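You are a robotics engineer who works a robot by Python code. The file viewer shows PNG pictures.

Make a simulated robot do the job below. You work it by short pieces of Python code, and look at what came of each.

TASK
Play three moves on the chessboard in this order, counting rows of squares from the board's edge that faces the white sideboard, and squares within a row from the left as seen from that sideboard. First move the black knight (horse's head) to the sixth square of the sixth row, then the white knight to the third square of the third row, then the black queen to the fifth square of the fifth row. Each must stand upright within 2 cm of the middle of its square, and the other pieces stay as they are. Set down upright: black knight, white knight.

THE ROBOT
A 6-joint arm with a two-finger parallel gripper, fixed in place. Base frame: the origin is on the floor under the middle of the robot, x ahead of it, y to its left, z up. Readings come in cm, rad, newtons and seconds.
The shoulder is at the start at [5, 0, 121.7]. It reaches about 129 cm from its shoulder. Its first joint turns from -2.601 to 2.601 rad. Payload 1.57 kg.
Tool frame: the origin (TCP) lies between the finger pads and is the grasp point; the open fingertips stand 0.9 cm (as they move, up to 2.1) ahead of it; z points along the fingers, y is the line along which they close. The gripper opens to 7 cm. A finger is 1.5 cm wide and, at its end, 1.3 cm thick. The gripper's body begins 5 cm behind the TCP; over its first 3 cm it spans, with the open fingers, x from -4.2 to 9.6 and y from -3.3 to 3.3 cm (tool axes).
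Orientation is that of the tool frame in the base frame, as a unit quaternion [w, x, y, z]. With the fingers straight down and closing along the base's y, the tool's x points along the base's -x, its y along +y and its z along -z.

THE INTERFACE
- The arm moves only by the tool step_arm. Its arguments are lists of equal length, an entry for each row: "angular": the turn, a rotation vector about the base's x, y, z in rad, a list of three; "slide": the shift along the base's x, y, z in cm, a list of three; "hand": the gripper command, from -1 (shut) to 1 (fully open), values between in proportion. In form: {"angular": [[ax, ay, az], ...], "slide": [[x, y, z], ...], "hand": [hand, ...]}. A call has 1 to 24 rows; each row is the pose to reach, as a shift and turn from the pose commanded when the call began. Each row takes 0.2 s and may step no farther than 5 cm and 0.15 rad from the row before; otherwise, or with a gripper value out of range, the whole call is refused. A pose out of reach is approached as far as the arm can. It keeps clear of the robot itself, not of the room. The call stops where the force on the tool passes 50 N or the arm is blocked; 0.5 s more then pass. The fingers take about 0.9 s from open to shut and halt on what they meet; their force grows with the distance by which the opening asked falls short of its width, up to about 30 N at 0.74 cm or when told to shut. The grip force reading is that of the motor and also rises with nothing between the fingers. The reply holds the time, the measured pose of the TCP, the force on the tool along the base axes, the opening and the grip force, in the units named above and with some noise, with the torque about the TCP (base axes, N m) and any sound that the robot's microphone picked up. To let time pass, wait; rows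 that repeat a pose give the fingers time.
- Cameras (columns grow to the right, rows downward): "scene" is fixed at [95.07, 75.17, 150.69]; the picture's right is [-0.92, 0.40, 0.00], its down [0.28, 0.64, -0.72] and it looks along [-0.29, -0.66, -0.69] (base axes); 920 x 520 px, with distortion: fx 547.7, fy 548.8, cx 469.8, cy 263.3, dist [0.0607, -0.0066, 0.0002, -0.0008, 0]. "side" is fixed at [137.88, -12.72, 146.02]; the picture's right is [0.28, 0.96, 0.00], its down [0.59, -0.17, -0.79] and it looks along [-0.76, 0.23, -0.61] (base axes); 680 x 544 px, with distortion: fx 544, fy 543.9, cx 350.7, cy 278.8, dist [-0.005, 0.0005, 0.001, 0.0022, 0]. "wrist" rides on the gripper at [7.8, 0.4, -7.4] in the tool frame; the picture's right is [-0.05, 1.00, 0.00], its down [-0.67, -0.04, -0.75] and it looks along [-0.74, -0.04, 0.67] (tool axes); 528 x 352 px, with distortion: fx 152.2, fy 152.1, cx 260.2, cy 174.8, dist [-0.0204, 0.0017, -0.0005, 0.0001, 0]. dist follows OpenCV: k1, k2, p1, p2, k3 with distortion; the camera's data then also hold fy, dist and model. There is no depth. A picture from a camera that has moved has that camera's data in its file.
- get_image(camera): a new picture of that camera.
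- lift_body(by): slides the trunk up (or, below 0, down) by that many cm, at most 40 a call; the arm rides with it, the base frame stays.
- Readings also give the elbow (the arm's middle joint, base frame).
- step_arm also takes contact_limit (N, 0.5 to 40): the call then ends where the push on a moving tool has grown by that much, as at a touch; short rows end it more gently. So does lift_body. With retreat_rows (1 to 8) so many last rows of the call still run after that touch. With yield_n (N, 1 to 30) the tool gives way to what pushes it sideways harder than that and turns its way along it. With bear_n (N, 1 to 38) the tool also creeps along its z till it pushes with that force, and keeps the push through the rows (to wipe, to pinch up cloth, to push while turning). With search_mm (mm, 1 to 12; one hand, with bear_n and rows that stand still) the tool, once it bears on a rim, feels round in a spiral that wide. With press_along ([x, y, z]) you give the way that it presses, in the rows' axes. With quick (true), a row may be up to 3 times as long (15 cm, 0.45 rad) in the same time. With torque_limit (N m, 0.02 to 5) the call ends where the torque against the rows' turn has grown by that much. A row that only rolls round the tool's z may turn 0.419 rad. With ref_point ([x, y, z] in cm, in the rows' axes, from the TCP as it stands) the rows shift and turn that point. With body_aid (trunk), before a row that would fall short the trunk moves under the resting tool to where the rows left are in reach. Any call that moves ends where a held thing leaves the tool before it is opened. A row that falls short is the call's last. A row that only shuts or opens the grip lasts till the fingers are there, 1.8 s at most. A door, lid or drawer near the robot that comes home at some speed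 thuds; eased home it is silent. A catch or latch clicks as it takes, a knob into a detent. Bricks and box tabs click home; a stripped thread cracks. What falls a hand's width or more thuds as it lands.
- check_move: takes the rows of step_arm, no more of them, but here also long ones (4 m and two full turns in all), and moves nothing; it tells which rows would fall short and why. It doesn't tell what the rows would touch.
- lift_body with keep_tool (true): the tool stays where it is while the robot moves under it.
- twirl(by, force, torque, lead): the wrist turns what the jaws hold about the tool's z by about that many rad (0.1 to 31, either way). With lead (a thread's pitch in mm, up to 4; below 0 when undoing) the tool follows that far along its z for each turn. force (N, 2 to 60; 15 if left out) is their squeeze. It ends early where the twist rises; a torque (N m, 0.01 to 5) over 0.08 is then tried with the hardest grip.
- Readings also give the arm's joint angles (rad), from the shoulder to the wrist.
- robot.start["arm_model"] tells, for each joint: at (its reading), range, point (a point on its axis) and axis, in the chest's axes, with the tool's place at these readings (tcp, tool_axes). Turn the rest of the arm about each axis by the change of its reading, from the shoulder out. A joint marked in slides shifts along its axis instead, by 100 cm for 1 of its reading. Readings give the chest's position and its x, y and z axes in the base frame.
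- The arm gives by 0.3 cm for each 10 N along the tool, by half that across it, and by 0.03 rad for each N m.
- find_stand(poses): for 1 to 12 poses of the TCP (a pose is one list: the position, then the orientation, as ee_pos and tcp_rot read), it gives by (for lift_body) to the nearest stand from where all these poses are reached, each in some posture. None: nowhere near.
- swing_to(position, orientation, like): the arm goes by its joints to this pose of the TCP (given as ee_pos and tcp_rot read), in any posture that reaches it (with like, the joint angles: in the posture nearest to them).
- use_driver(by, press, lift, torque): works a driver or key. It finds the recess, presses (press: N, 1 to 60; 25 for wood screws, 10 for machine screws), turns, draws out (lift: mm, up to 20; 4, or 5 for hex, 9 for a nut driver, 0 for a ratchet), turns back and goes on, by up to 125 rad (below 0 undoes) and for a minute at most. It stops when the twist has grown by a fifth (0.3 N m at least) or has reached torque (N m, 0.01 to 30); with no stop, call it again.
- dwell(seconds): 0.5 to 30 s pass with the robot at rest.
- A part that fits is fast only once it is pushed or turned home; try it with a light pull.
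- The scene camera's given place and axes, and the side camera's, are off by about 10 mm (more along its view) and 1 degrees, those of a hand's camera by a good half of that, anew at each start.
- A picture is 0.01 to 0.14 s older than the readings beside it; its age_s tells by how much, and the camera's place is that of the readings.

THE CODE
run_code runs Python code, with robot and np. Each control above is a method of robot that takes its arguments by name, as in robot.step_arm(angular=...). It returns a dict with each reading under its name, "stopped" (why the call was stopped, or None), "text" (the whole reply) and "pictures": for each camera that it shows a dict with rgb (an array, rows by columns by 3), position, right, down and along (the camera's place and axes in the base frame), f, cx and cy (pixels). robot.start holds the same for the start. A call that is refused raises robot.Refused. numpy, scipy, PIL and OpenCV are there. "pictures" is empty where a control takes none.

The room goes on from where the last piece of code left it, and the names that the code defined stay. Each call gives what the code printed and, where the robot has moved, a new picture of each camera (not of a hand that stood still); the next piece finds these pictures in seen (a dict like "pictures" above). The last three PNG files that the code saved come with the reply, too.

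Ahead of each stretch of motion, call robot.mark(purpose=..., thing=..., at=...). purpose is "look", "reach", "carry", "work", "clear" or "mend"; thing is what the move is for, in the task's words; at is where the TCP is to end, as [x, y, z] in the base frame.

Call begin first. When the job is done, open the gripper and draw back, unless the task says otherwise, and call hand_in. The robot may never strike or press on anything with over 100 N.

Request:
begin()

```text
The code runs in /workdir/runs/start0.
time: 0.0
ee_pos: [69.78, -30.98, 103.33]
tcp_rot: [0.0, -0.001, 1.0, -0.001]
contact_force: [0.2, -0.2, 0.4]
wrist_torque: [0.02, -0.01, 0.01]
gripper_width: 6.94
grip_force: 0.1
joint angles: [0.445, 0.0, 0.103, 0.134, 0.0, -1.571, -0.447]
elbow: [60.8, -26.65, 121.78]
trunk travel left (down, up): [-71.2, 25.8]
chest position: [0.05, -0.03, 122.03]
chest axes: [[1.0, 0.0004, -0.0001], [-0.0004, 1.0, 0.0], [0.0001, 0.0, 1.0]]
at 0 s; pictures: scene, wrist, side
```

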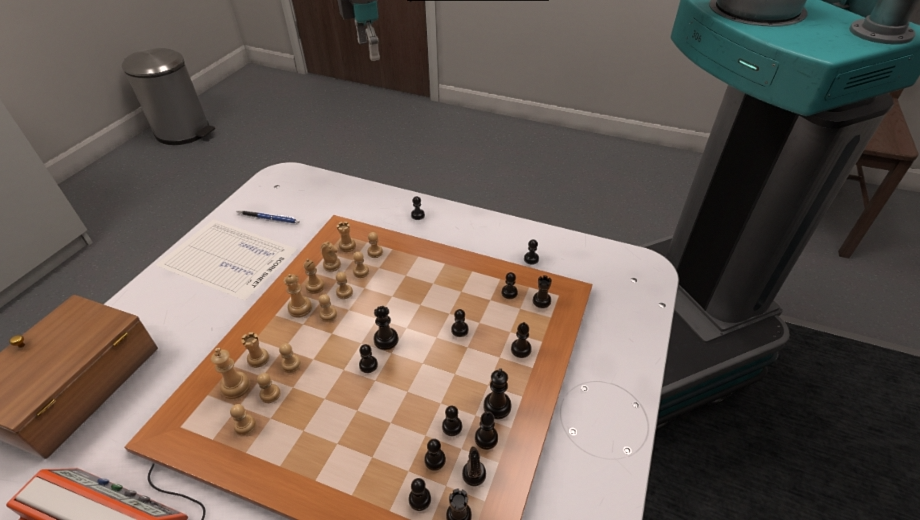

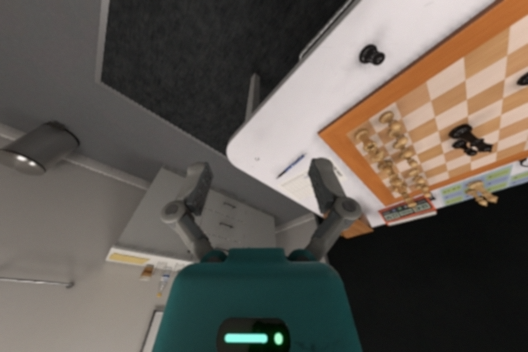

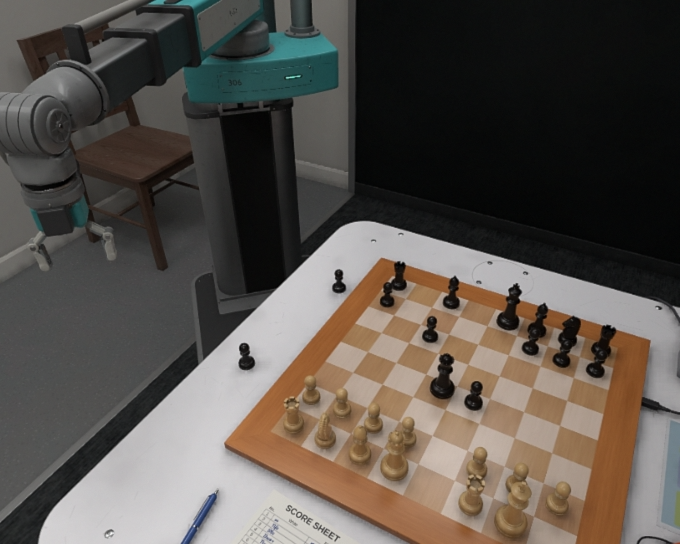

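```python
import cv2, pickle
from PIL import Image
print(robot.start.keys())
print(robot.start['arm_model'])
P0 = robot.start['pictures']
for k,v in P0.items():
    print(k, {a:(b if a!='rgb' else b.shape) for a,b in v.items()})
def crop(img, box, s, name):
    x0,y0,x1,y1=box
    im = Image.fromarray(np.asarray(img).astype(np.uint8)).crop(box).resize(((x1-x0)*s,(y1-y0)*s), Image.BICUBIC)
    im.save(name)
crop(P0['scene']['rgb'], (110,180,620,520), 3, 'a.png')
crop(P0['side']['rgb'], (210,240,670,544), 3, 'b.png')
crop(P0['wrist']['rgb'], (0,0,528,352), 3, 'c.png')
```

```text
dict_keys(['stopped', 'text', 'time', 'ee_pos', 'tcp_rot', 'contact_force', 'wrist_torque', 'gripper_width', 'grip_force', 'joint angles', 'elbow', 'trunk travel left (down, up)', 'chest position', 'chest axes', 'pictures', 'arm_model'])
{'at': [0.44576, 0.00017, 0.10297, 0.13474, 0.0, -1.57045, -0.44611], 'range': [[-2.56563, 2.56563], [0.0, 0.0], [0.0, 0.31416], [0.0, 0.31416], [-2.86234, 2.86234], [-2.00713, 2.00713], [-3.00197, 3.00197]], 'point': [[4.99, 0.0, -11.28], [4.99, 0.0, -0.28], [46.76, -19.95, -0.28], [60.71, -26.62, -0.28], [60.71, -26.62, -0.28], [69.74, -30.93, -0.28], [69.74, -30.93, -6.78]], 'axis': [[0.0001, 0.0, -1.0], [0.0, 0.0, 0.0], [0.9023, -0.4311, 0.0001], [0.9023, -0.4311, 0.0001], [0.9023, -0.4311, 0.0001], [-0.4311, -0.9023, 0.0], [0.0005, -0.0002, -1.0]], 'slides': [False, False, True, True, False, False, False], 'tcp': [69.75, -30.94, -18.89], 'tool_axes': [[-1.0, -0.0005, -0.0005], [-0.0005, 1.0, -0.0002], [0.0005, -0.0002, -1.0]]}
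scene {'position': array([ 95.07,  75.17, 150.69]), 'right': array([-0.9165,  0.4   ,  0.    ]), 'down': array([ 0.2779,  0.6367, -0.7193]), 'along': array([-0.2877, -0.6593, -0.6947]), 'f': 547.7, 'cx': 469.8, 'cy': 263.3, 'fy': 548.8, 'dist': array([ 0.0607, -0.0066,  0.0002, -0.0008,  0.    ]), 'model': 'radial', 'age_s': 0.088, 'rgb': (520, 920, 3)}
wrist {'position': array([ 61.88, -30.47, 110.83]), 'right': array([0.0522, 0.9986, 0.0021]), 'down': array([ 0.6667, -0.0364,  0.7445]), 'along': array([ 0.7436, -0.0375, -0.6677]), 'f': 152.2, 'cx': 260.2, 'cy': 174.8, 'fy': 152.1, 'dist': array([-0.0204,  0.0017, -0.0005,  0.0001,  0.    ]), 'model': 'radial', 'age_s': 0.039, 'rgb': (352, 528, 3)}
side {'position': array([137.88, -12.72, 146.02]), 'right': array([0.285 , 0.9585, 0.    ]), 'down': array([ 0.5868, -0.1745, -0.7907]), 'along': array([-0.7579,  0.2254, -0.6122]), 'f': 544.0, 'cx': 350.7, 'cy': 278.8, 'fy': 543.9, 'dist': array([-0.005 ,  0.0005,  0.001 ,  0.0022,  0.    ]), 'model': 'radial', 'age_s': 0.056, 'rgb': (544, 680, 3)}
at 0 s; pictures: a.png, b.png, c.png
```

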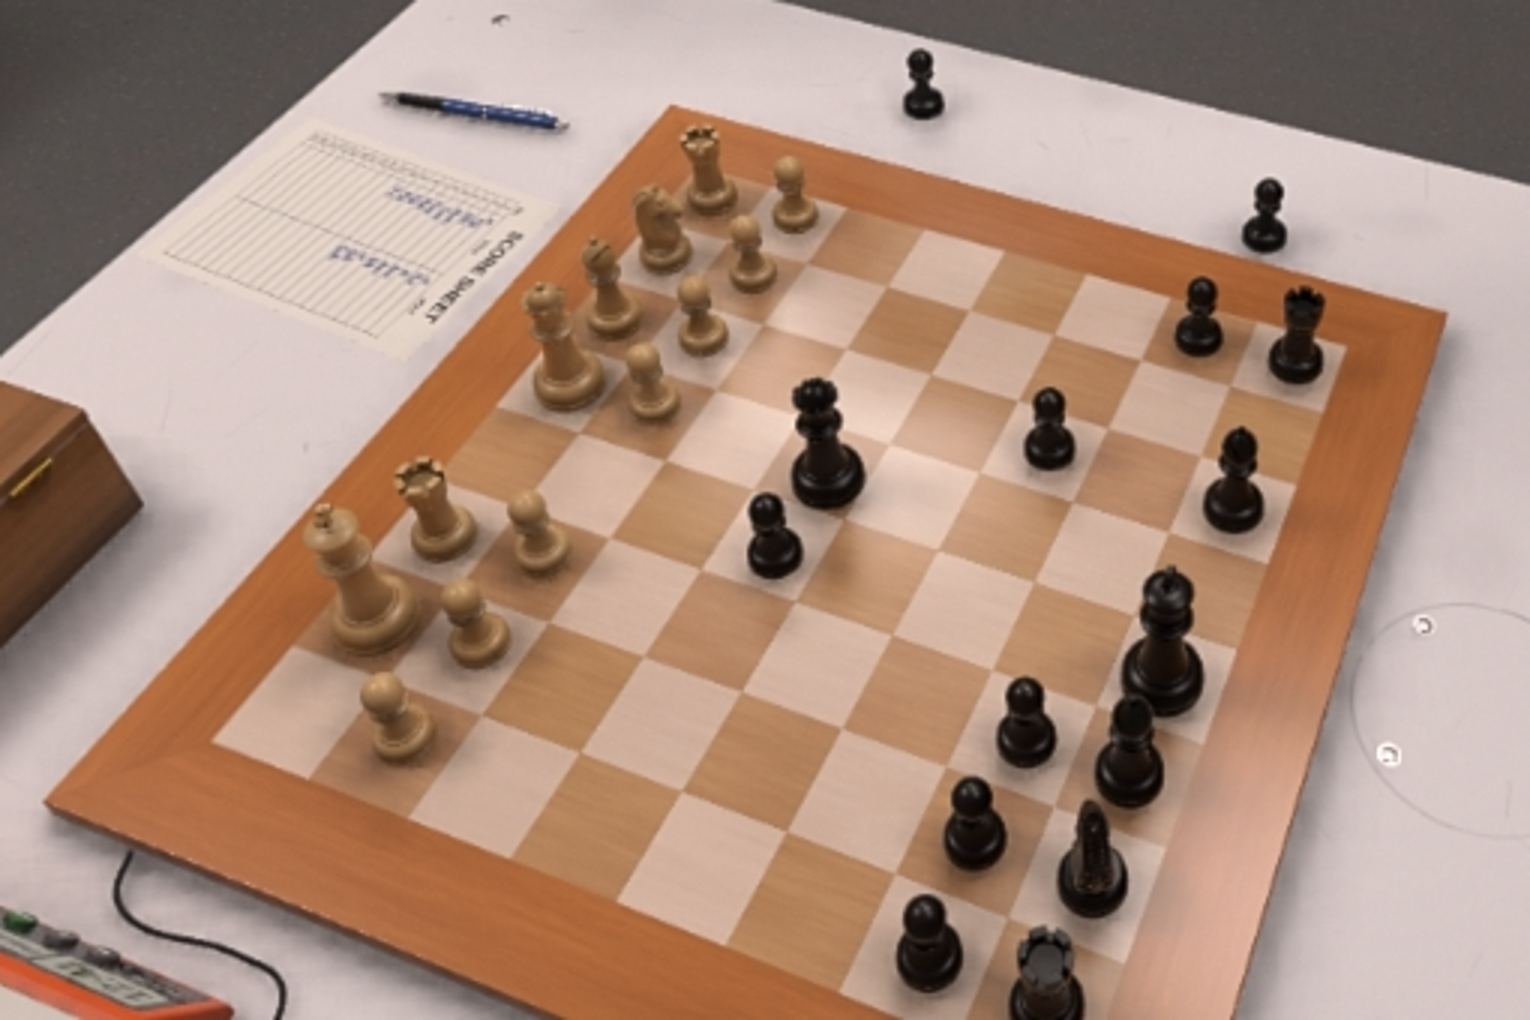

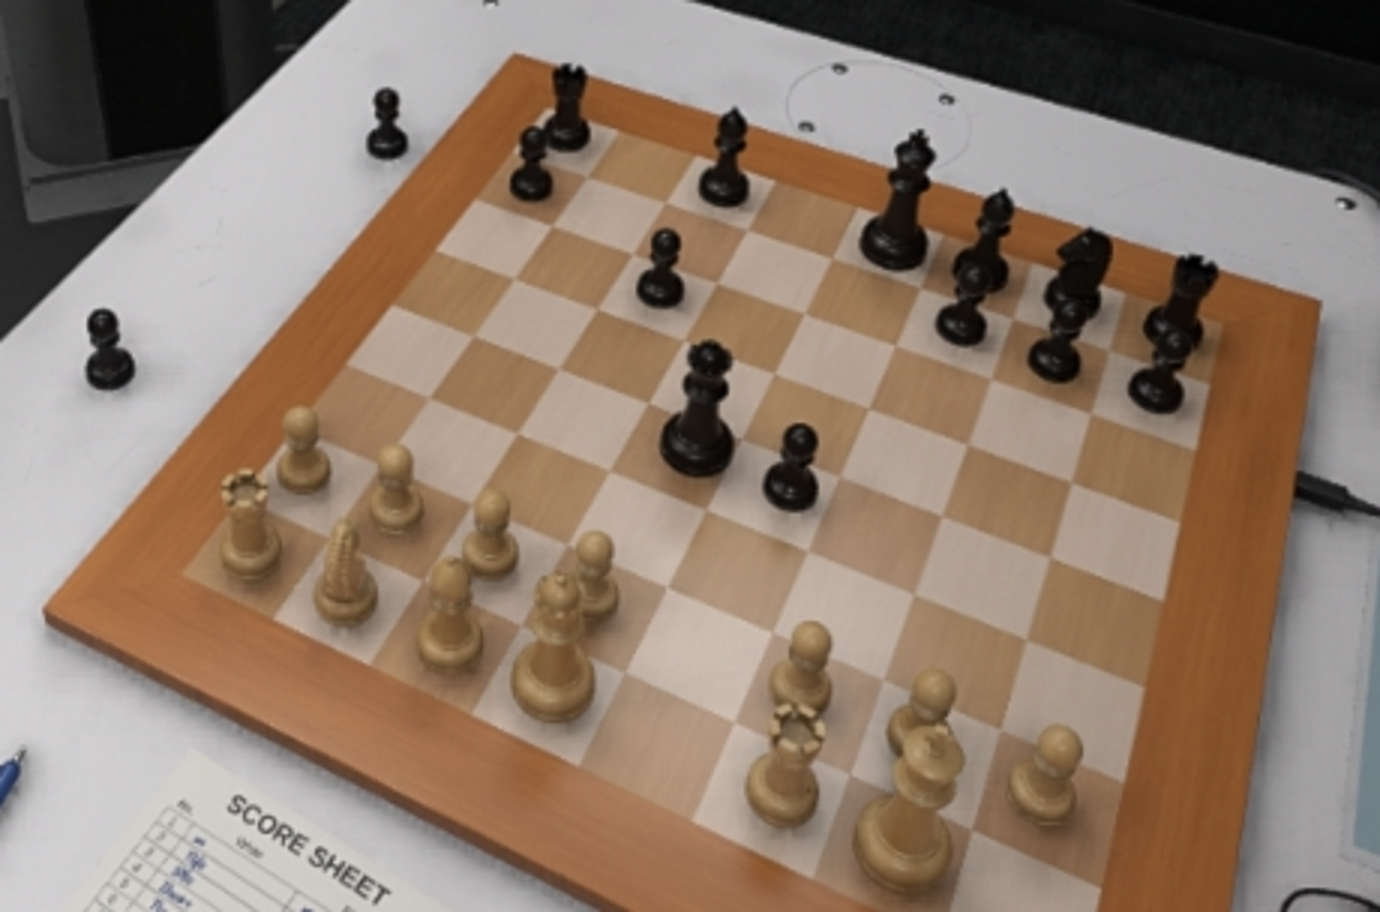

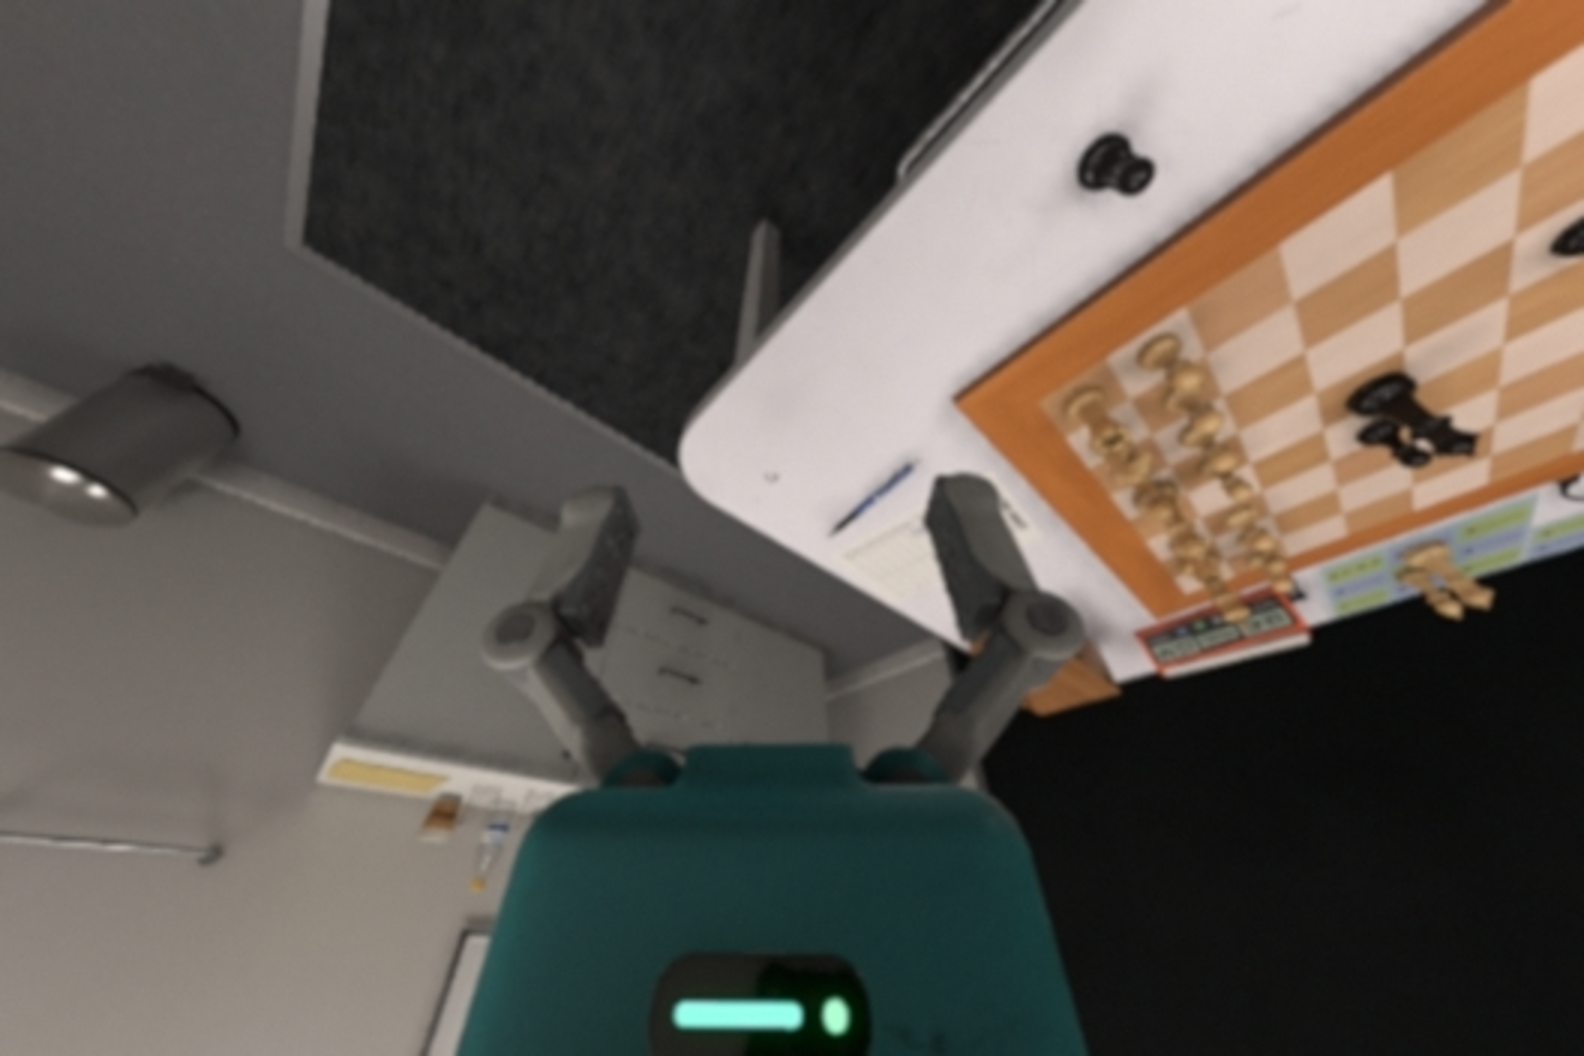

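```python
from scipy.spatial.transform import Rotation as Rot
from scipy.optimize import least_squares
def getpic(cam, n=1):
    ims=[]
    for i in range(n):
        r=robot.get_image(camera=cam); p=r['pictures'][cam]; ims.append(np.asarray(p['rgb']).astype(float))
    p=dict(p); p['rgb']=np.mean(ims,0); return p
A={c:getpic(c,6) for c in ['scene','side','wrist']}
def Kof(p): return np.array([[p['f'],0,p['cx']],[0,p['fy'],p['cy']],[0,0,1.]])
def Rof(p):
    R=np.array([p['right'],p['down'],p['along']],float)
    u,s,vt=np.linalg.svd(R); return u@vt
def proj(p,X,R=None,C=None):
    R=Rof(p) if R is None else R; C=np.array(p['position']) if C is None else C
    Xc=(np.atleast_2d(X)-C)@R.T
    x=Xc[:,0]/Xc[:,2]; y=Xc[:,1]/Xc[:,2]; r2=x*x+y*y
    k1,k2,p1,p2,k3=p['dist']
    d=1+k1*r2+k2*r2**2+k3*r2**3
    xd=x*d+2*p1*x*y+p2*(r2+2*x*x); yd=y*d+p1*(r2+2*y*y)+2*p2*x*y
    return np.c_[p['f']*xd+p['cx'],p['fy']*yd+p['cy']]
def ray(p,uv,R=None):
    R=Rof(p) if R is None else R
    n=cv2.undistortPointsIter(np.array(uv,float).reshape(-1,1,2),Kof(p),np.array(p['dist']),None,None,(3,100,1e-10)).reshape(-1,2)
    d=np.c_[n,np.ones(len(n))]@R
    return d/np.linalg.norm(d,axis=1,keepdims=True)
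def tri(obs):
    M=np.zeros((3,3));b=np.zeros(3)
    for p,uv in obs:
        d=ray(p,uv)[0];Q=np.eye(3)-np.outer(d,d);M+=Q;b+=Q@p['position']
    X=np.linalg.solve(M,b)
    return X,[np.round(proj(p,X)[0]-uv,1) for p,uv in obs]
S,D,W=A['scene'],A['side'],A['wrist']
print(tri([(S,(110+671/3,180+104/3)),(D,(210+44/3,240+610/3)),(W,(955/3,400/3))]))
print(tri([(S,(110+671/3,180+104/3)),(D,(210+44/3,240+610/3))]))
print(tri([(S,(110+1447/3,180+313/3)),(D,(210+516/3,240+53/3))]))
print('a8',tri([(S,(110+1347/3,180+346/3)),(D,(210+545/3,240+108/3))]))
print('d4e5',tri([(S,(110+795/3,180+601/3)),(D,(210+807/3,240+551/3))]))
print('h1',tri([(S,(110+310/3,180+779/3)),(D,(210+1101/3,240+885/3))]))
for cam in A: Image.fromarray(A[cam]['rgb'].astype(np.uint8)).save(f'avg_{cam}.jpg',quality=98)
print(robot.check_move(angular=[[0,0,0]],slide=[[0,0,-20]],hand=[1])['text'])
print(robot.check_move(angular=[[0,0,0]],slide=[[-10,60,-20]],hand=[1])['text'])
```

```text
(array([ 85.07702509, -17.12774387,  77.72184253]), [array([2.7, 5. ]), array([-3.4, -4.6]), array([-1.7,  3.7])])
(array([ 85.89459594, -16.97183117,  78.6513985 ]), [array([-1.9,  3. ]), array([-2.6, -4.2])])
(array([47.40116564, 20.87563906, 78.02652248]), [array([-1.9,  3.5]), array([-1.7, -2.8])])
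a8 (array([54.18356802, 20.67041758, 77.93941025]), [array([-1.7,  3. ]), array([-1.6, -2.5])])
d4e5 (array([89.75981814, 22.37293417, 74.0864868 ]), [array([-5.2,  6.3]), array([-5.5, -6.2])])
h1 (array([112.61054822,  24.59882462,  78.02471976]), [array([-0.9,  0.8]), array([-1. , -0.9])])
would fall short: row 1 (row 1: the arm can't take that pose from this posture; short by 19.9 cm and 0.0 rad; the last pose is in reach with the trunk moved by -20.0 cm; with body_aid the robot looks for a place from which the rows are in reach)
would fall short: row 1 (row 1: the arm can't take that pose from this posture; short by 63.6 cm and 0.0 rad; the last pose is in reach with the trunk moved by -20.0 cm; with body_aid the robot looks for a place from which the rows are in reach)
at 0 s; pictures: scene, wrist, side
```

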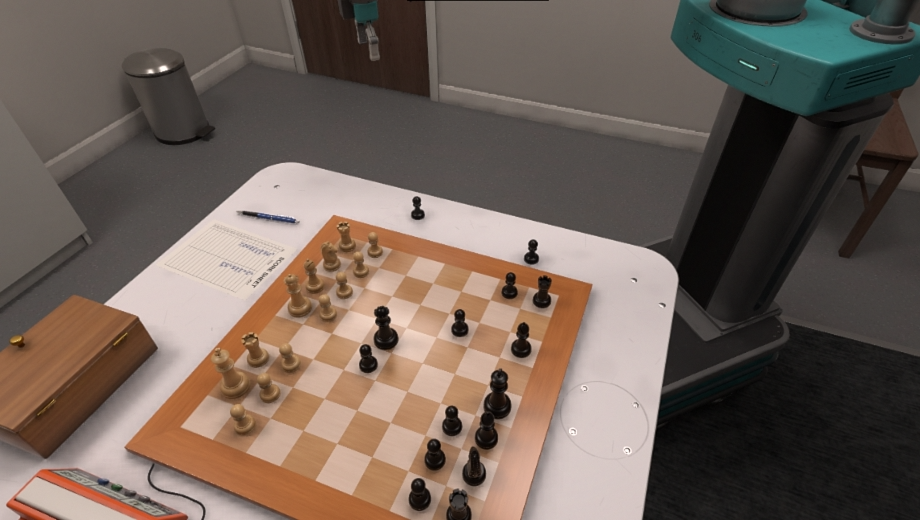

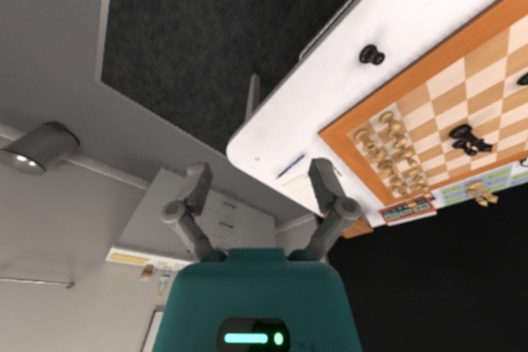

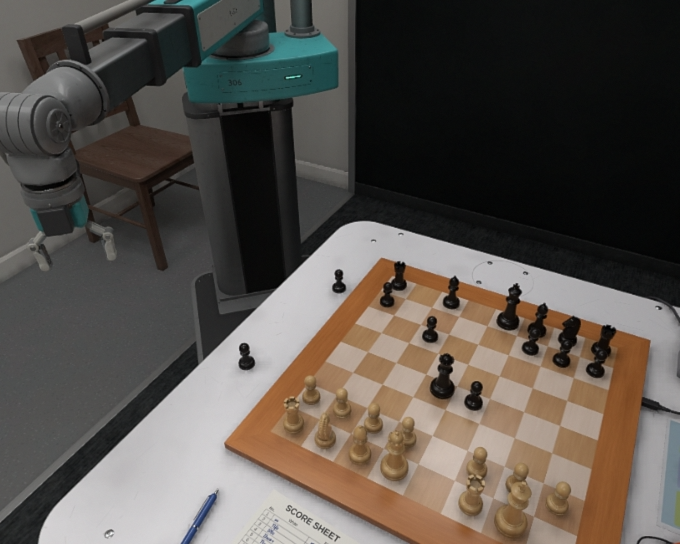

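```python
def onz(p,uv,z):
    d=ray(p,uv); C=np.array(p['position']); return C+d*((z-C[2])/d[:,2:3])
print('sideboard', onz(S,[(88,243),(0,295)],0), onz(W,[(487/3,503/3),(825/3,650/3)],3))
for dz in [-1,-2,-4,2,5]:
    print(dz, robot.check_move(angular=[[0,0,0]],slide=[[0,0,dz]],hand=[1])['text'])
print(robot.check_move(angular=[[0,0,0]],slide=[[5,60,0]],hand=[1])['text'])
# grid: (i=file line 0..8, j=rank line 0..8)
man={'scene':{(8,0):(214,741),(0,8):(1347,346),(0,2):(848,208),(8,5):(724,943),(5,4):(795,601)},
     'side':{(0,0):(183,576),(8,8):(1223,324),(8,1):(1101,885),(0,6):(472,201),(5,3):(807,551)},
     'wrist':{(0,0):(1040,404),(0,4):(1391,172),(0,2):(1187,309),(0,5):(1530,80),(2,4):(1400,299),(8,3):(1347,536)}}
off={'scene':(110,180),'side':(210,240),'wrist':(0,0)}
def norm_pts(p,uv): return cv2.undistortPointsIter(np.array(uv,float).reshape(-1,1,2),Kof(p),np.array(p['dist']),None,None,(3,100,1e-10)).reshape(-1,2)
def denorm(p,n): return proj(p,np.c_[n,np.ones(len(n))],np.eye(3),np.zeros(3))
G=np.array([(i,j) for i in range(9) for j in range(9)],float)
guess={}
def overlay(p,pts,box,s,name,labels=None,col=(255,0,0),lines=None,gamma=1):
    x0,y0,x1,y1=box
    im=np.clip(255*(np.asarray(p['rgb'],float)/255)**gamma,0,255).astype(np.uint8)
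    im=np.array(Image.fromarray(im).crop(box).resize(((x1-x0)*s,(y1-y0)*s),Image.BICUBIC))
    for k,(u,v) in enumerate(pts):
        c=(int(round((u-x0+.5)*s-.5)),int(round((v-y0+.5)*s-.5)))
        if abs(c[0])>1e4 or abs(c[1])>1e4: continue
        cv2.circle(im,c,2,col,-1)
        if labels is not None: cv2.putText(im,str(labels[k]),(c[0]+3,c[1]-3),0,0.4,(0,0,255),1)
    for L in (lines or []):
        q=np.round(((np.array(L)-[x0,y0]+.5)*s-.5)*8).astype(np.int32)
        cv2.polylines(im,[q],False,(0,255,0),1,cv2.LINE_AA,3)
    if name: Image.fromarray(im).save(name)
    return im
for c in man:
    g=np.array(list(man[c].keys()),float); uv=(np.array(list(man[c].values()))+.5)/3-.5+off[c]
    H,_=cv2.findHomography(g,norm_pts(A[c],uv))
    guess[c]=denorm(A[c],cv2.perspectiveTransform(G[None],H)[0])
overlay(S,guess['scene'],(110,180,620,520),2,'a.png');overlay(D,guess['side'],(210,240,670,544),2,'b.png');overlay(W,guess['wrist'],(300,0,528,230),4,'c.png');
```

```text
sideboard [[ 1.68000941e+02 -1.39675867e+02  2.84217094e-14]
 [ 1.94227285e+02 -1.20492970e+02  0.00000000e+00]] [[ 165.76329599 -135.13451192    3.        ]
 [ 279.48696062  -18.85579561    3.        ]]
-1 would fall short: row 1 (row 1: the arm can't take that pose from this posture; short by 1.0 cm and 0.0 rad; no clear posture reaches the last pose from here; with body_aid the robot looks for a place from which the rows are in reach)
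-2 would fall short: row 1 (row 1: the arm can't take that pose from this posture; short by 2.0 cm and 0.0 rad; no clear posture reaches the last pose from here; with body_aid the robot looks for a place from which the rows are in reach)
-4 would fall short: row 1 (row 1: the arm can't take that pose from this posture; short by 3.9 cm and 0.0 rad; no clear posture reaches the last pose from here; with body_aid the robot looks for a place from which the rows are in reach)
2 would fall short: row 1 (row 1: the arm can't take that pose from this posture; short by 2.0 cm and 0.0 rad; no clear posture reaches the last pose from here; with body_aid the robot looks for a place from which the rows are in reach)
5 would fall short: row 1 (row 1: the arm can't take that pose from this posture; short by 5.1 cm and 0.0 rad; the last pose is in reach with the trunk moved by 5.0 cm; with body_aid the robot looks for a place from which the rows are in reach)
every row is in reach
at 0 s; pictures: scene, wrist, side, a.png, b.png, c.png
```

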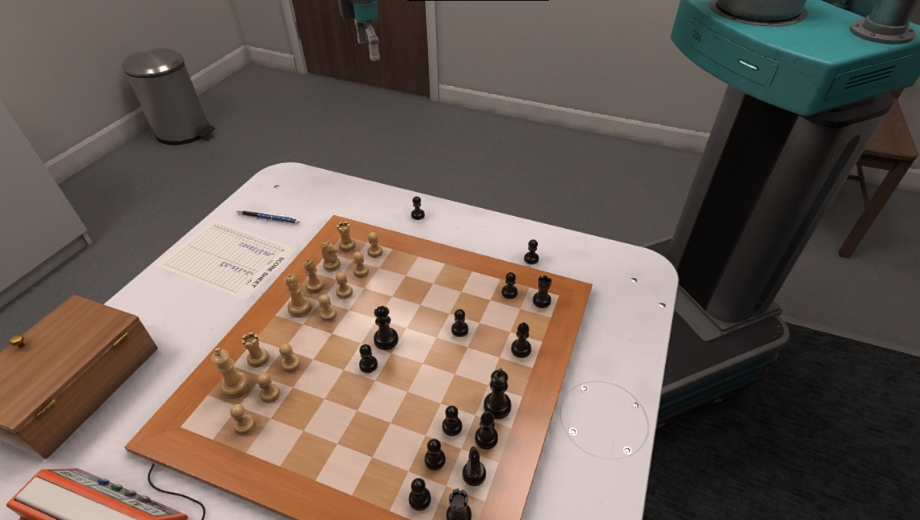

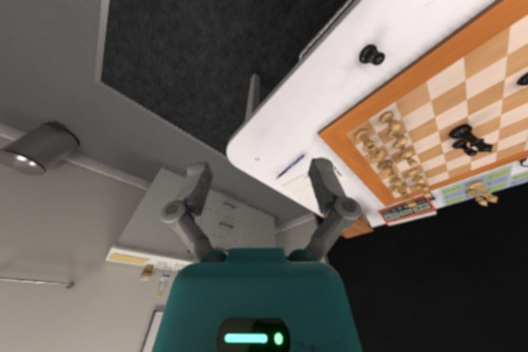

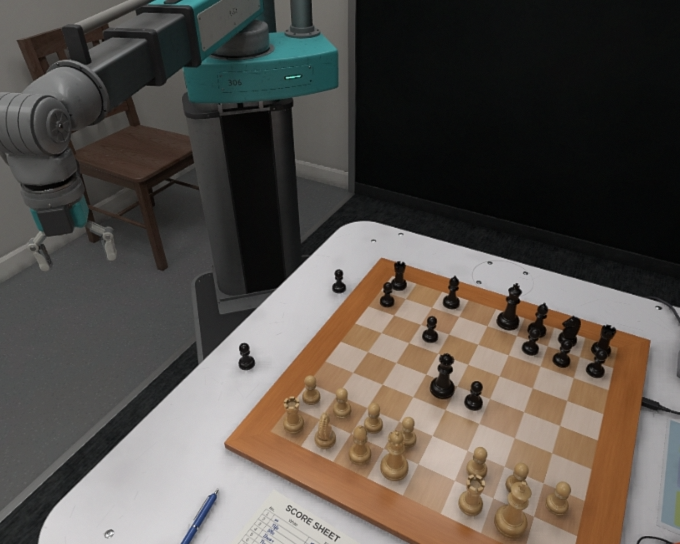

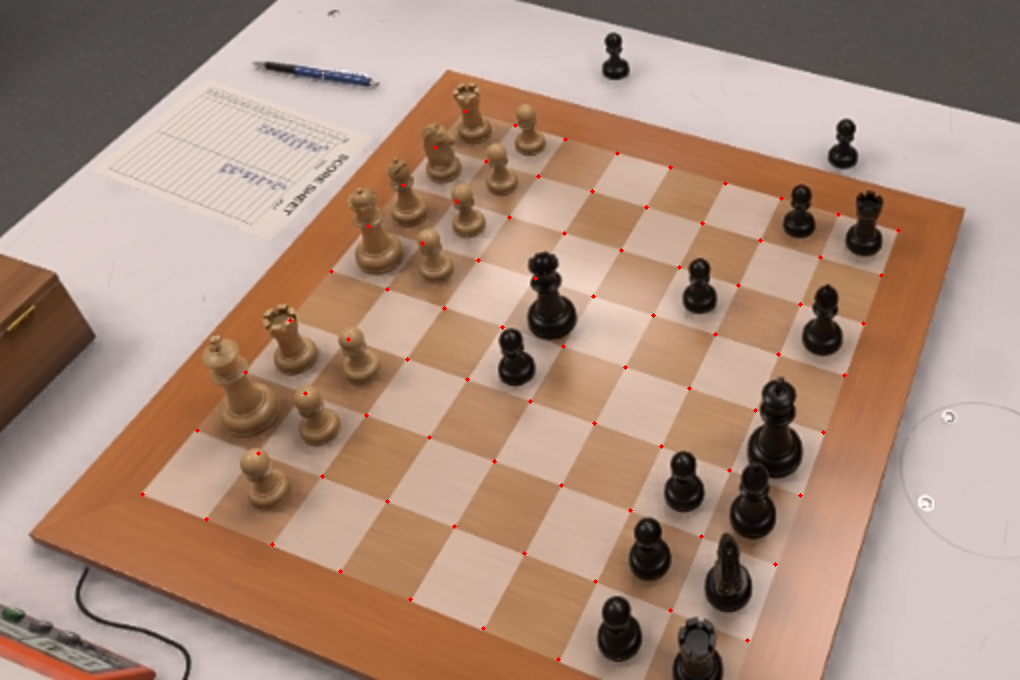

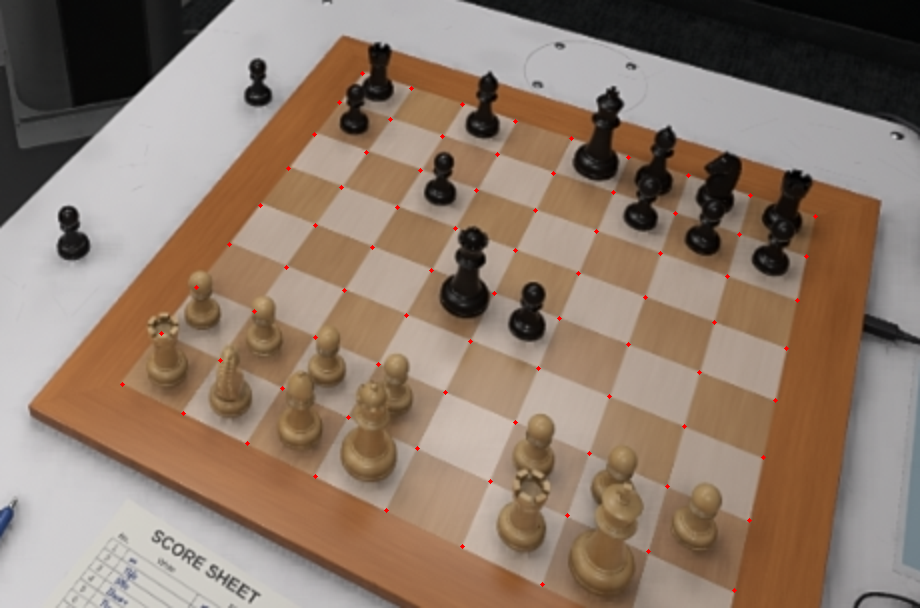

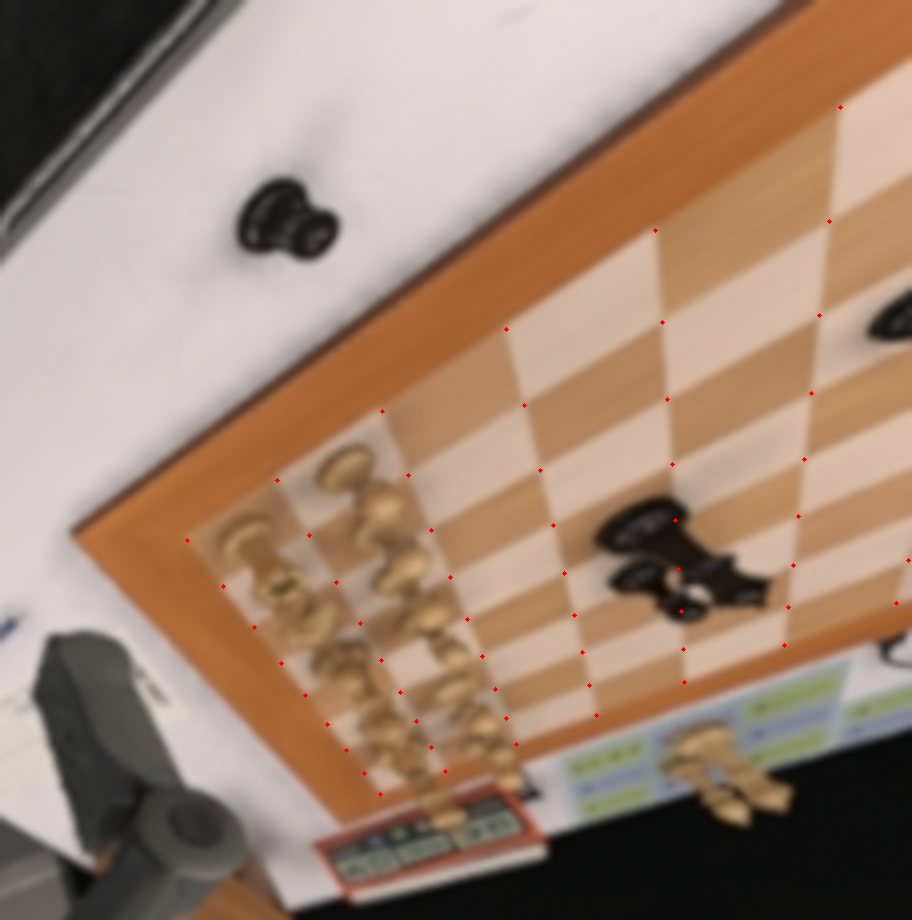

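```python
from scipy.ndimage import map_coordinates
from scipy.special import erf
def refine(p, mapf, rad=0.2, maxshift=0.2, thr=0.12):
    """mapf: grid coords -> pixels. Fit a blurred saddle around every inner corner."""
    img=np.asarray(p['rgb'],float); ch=img[...,2]*0.6+img[...,1]*0.4
    h,w=ch.shape; out=[]
    for i in range(1,8):
        for j in range(1,8):
            q=mapf(np.array([[i,j],[i+.01,j],[i,j+.01]],float))
            c=q[0]; J=np.array([q[1]-q[0],q[2]-q[0]]).T*100
            if not(5<c[0]<w-6 and 5<c[1]<h-6): continue
            Ji=np.linalg.inv(J); n=np.linalg.norm(Ji,axis=1)
            if (1/n).min()<10: continue
            N=Ji/n[:,None]; sg=1 if (i+j)%2 else -1
            c0=c.copy(); ok=True
            for it in range(2):
                R=14; xs,ys=np.meshgrid(np.arange(int(c[0])-R,int(c[0])+R+2),np.arange(int(c[1])-R,int(c[1])+R+2))
                px=np.c_[xs.ravel(),ys.ravel()]; g=(px-c)@Ji.T
                m=(np.linalg.norm(g,axis=1)<rad*1.3)&(px[:,0]>=0)&(px[:,0]<w)&(px[:,1]>=0)&(px[:,1]<h)&(np.linalg.norm(px-c,axis=1)<R)
                px=px[m]
                if len(px)<20: ok=False;break
                val=ch[px[:,1],px[:,0]]
                def f(x):
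                    d=(px-x[:2])@N.T
                    return x[2]+sg*x[3]*erf(d[:,0]/x[4])*erf(d[:,1]/x[4])+x[5]*d[:,0]+x[6]*d[:,1]-val
                r=least_squares(f,[c[0],c[1],val.mean(),20,1.5,0,0],max_nfev=30); c=r.x[:2]
                if np.abs(Ji@(c-c0)).max()>maxshift: ok=False;break
            if not ok: continue
            e=np.sqrt(np.mean(r.fun**2))
            if r.x[3]>8 and e/r.x[3]<thr and abs(r.x[4])<3.5: out.append((i,j,c[0],c[1],e/r.x[3]))
    return np.array(out).reshape(-1,5)
OBS={}
for c in man:
    g=np.array(list(man[c].keys()),float); uv=(np.array(list(man[c].values()))+.5)/3-.5+off[c]
    H,_=cv2.findHomography(g,norm_pts(A[c],uv))
    OBS[c]=refine(A[c],lambda g:denorm(A[c],cv2.perspectiveTransform(g[None],H)[0]))
    print(c,len(OBS[c]),np.round(np.median(OBS[c][:,4]),3))
def q2R(q): return Rot.from_quat([q[1],q[2],q[3],q[0]]).as_matrix()
rs=[robot.get_image(camera='wrist') for _ in range(6)]
print(rs[0].keys()); print(rs[0]['text'])
for r in rs:
    p=r['pictures']['wrist']; print(p['position'],p['right'],p['along'], r.get('ee_pos'), r.get('tcp_rot'))
```

```text
scene 25 0.087
side 29 0.074
wrist 17 0.072
dict_keys(['stopped', 'text', 'taken', 'pictures'])
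taken
[ 61.88 -30.47 110.83] [0.0522 0.9986 0.0021] [ 0.7436 -0.0375 -0.6677] None None
[ 61.88 -30.47 110.83] [0.0522 0.9986 0.0021] [ 0.7436 -0.0375 -0.6677] None None
[ 61.88 -30.47 110.83] [0.0522 0.9986 0.0021] [ 0.7436 -0.0375 -0.6677] None None
[ 61.88 -30.47 110.83] [0.0522 0.9986 0.0021] [ 0.7436 -0.0375 -0.6677] None None
[ 61.88 -30.47 110.83] [0.0522 0.9986 0.0021] [ 0.7436 -0.0375 -0.6677] None None
[ 61.88 -30.47 110.83] [0.0522 0.9986 0.0021] [ 0.7436 -0.0375 -0.6677] None None
at 0 s; pictures: none, as the robot has not moved
```

```python
VIEWS=[('scene',S,OBS['scene']),('side',D,OBS['side']),('wrist',W,OBS['wrist'])]
def b2w(b,g,h=0):
    g=np.atleast_2d(np.array(g,float)); c,s=np.cos(b[3]),np.sin(b[3]); u=(g[:,0]-4)*b[4]; v=(g[:,1]-4)*b[4]
    return np.c_[b[0]+c*u-s*v,b[1]+s*u+c*v,np.full(len(g),b[2])+h]
def corr(p,d):
    R0=Rof(p); R=Rot.from_rotvec(d[3:]).as_matrix()@R0; C=np.array(p['position'])+R0.T@d[:3]
    q=dict(p); q['position']=C; q['right'],q['down'],q['along']=R; return q
IDX={'scene':5,'side':11,'wrist':17}
EXTRA=[]
def BA(verbose=True):
    nw=sum(v[0]=='wrist' for v in VIEWS)
    def cams(x):
        k=0;o=[]
        for c,p,ob in VIEWS:
            d=x[IDX[c]:IDX[c]+6].copy()
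            if c=='wrist': d+=x[23+6*k:29+6*k];k+=1
            o.append(corr(p,d))
        return o
    def f(x):
        r=[]
        for q,(c,p,ob) in zip(cams(x),VIEWS):
            r.append(((proj(q,b2w(x,ob[:,:2]))-ob[:,2:4])/0.2).ravel())
        for c in IDX:
            k=0.6 if c=='wrist' else 1
            r.append(x[IDX[c]:IDX[c]+6]/(k*np.array([.7,.7,1.1,.011,.011,.011])))
        r.append(x[23:]/np.tile([.05,.05,.05,.002,.002,.002],nw))
        for e in EXTRA: r.append(e(x))
        return np.concatenate(r)
    x0=np.zeros(23+6*nw); x0[:5]=[85,21,78,np.pi/4,5.5]
    r=least_squares(f,x0); r=least_squares(f,r.x,loss='soft_l1',f_scale=2)
    cov=np.linalg.inv(r.jac.T@r.jac); sd=np.sqrt(np.diag(cov)); x=r.x
    if verbose:
        np.set_printoptions(precision=3,suppress=True,linewidth=150)
        print('board',x[:5],sd[:5])
        for c in IDX: print(c,x[IDX[c]:IDX[c]+6],sd[IDX[c]:IDX[c]+6])
        print('rms',[round(float(np.sqrt(np.mean((proj(q,b2w(x,ob[:,:2]))-ob[:,2:4])**2))),2) for q,(c,p,ob) in zip(cams(x),VIEWS)])
        print(x[23:].reshape(-1,6))
    return x,cams(x)
X,CAMS=BA()
for n,g in dict(g8=(6.5,7.5),f6=(5.5,5.5),b1=(1.5,.5),c3=(2.5,2.5),d4=(3.5,3.5),e5=(4.5,4.5)).items(): print(n,b2w(X,g))
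def tile(ims,name):
    h=max(i.shape[0] for i in ims)
    Image.fromarray(np.hstack([np.pad(i,((0,h-i.shape[0]),(0,4),(0,0))) for i in ims])).save(name)
tile([overlay(S,[],(440,420,510,500),10,None,gamma=.55),overlay(D,[],(535,300,605,380),10,None,gamma=.55)],'a.png')
tile([overlay(S,[],(300,220,370,290),10,None),overlay(D,[],(290,390,360,465),10,None)],'b.png')
tile([overlay(S,[],(350,295,420,365),10,None,gamma=.55),overlay(D,[],(410,340,480,410),10,None,gamma=.55)],'c.png')
```

```text
board [84.984 21.387 77.139  0.786  5.535] [0.41  0.429 0.495 0.004 0.045]
scene [-0.109  0.506  0.509  0.01  -0.007  0.   ] [0.499 0.474 0.811 0.001 0.003 0.003]
side [ 0.002 -0.638 -0.235  0.004 -0.    -0.   ] [0.425 0.442 0.651 0.001 0.003 0.003]
wrist [-0.074  0.016  0.09   0.005  0.002  0.005] [0.382 0.374 0.458 0.003 0.004 0.004]
rms [0.03, 0.03, 0.05]
[[-0.001  0.     0.001  0.     0.     0.   ]]
g8 [[81.045 44.867 77.139]]
f6 [[84.972 33.129 77.139]]
b1 [[88.924 -2.093 77.139]]
c3 [[84.997  9.645 77.139]]
d4 [[84.989 17.473 77.139]]
e5 [[84.98  25.301 77.139]]
at 0 s; pictures: a.png, b.png, c.png
```

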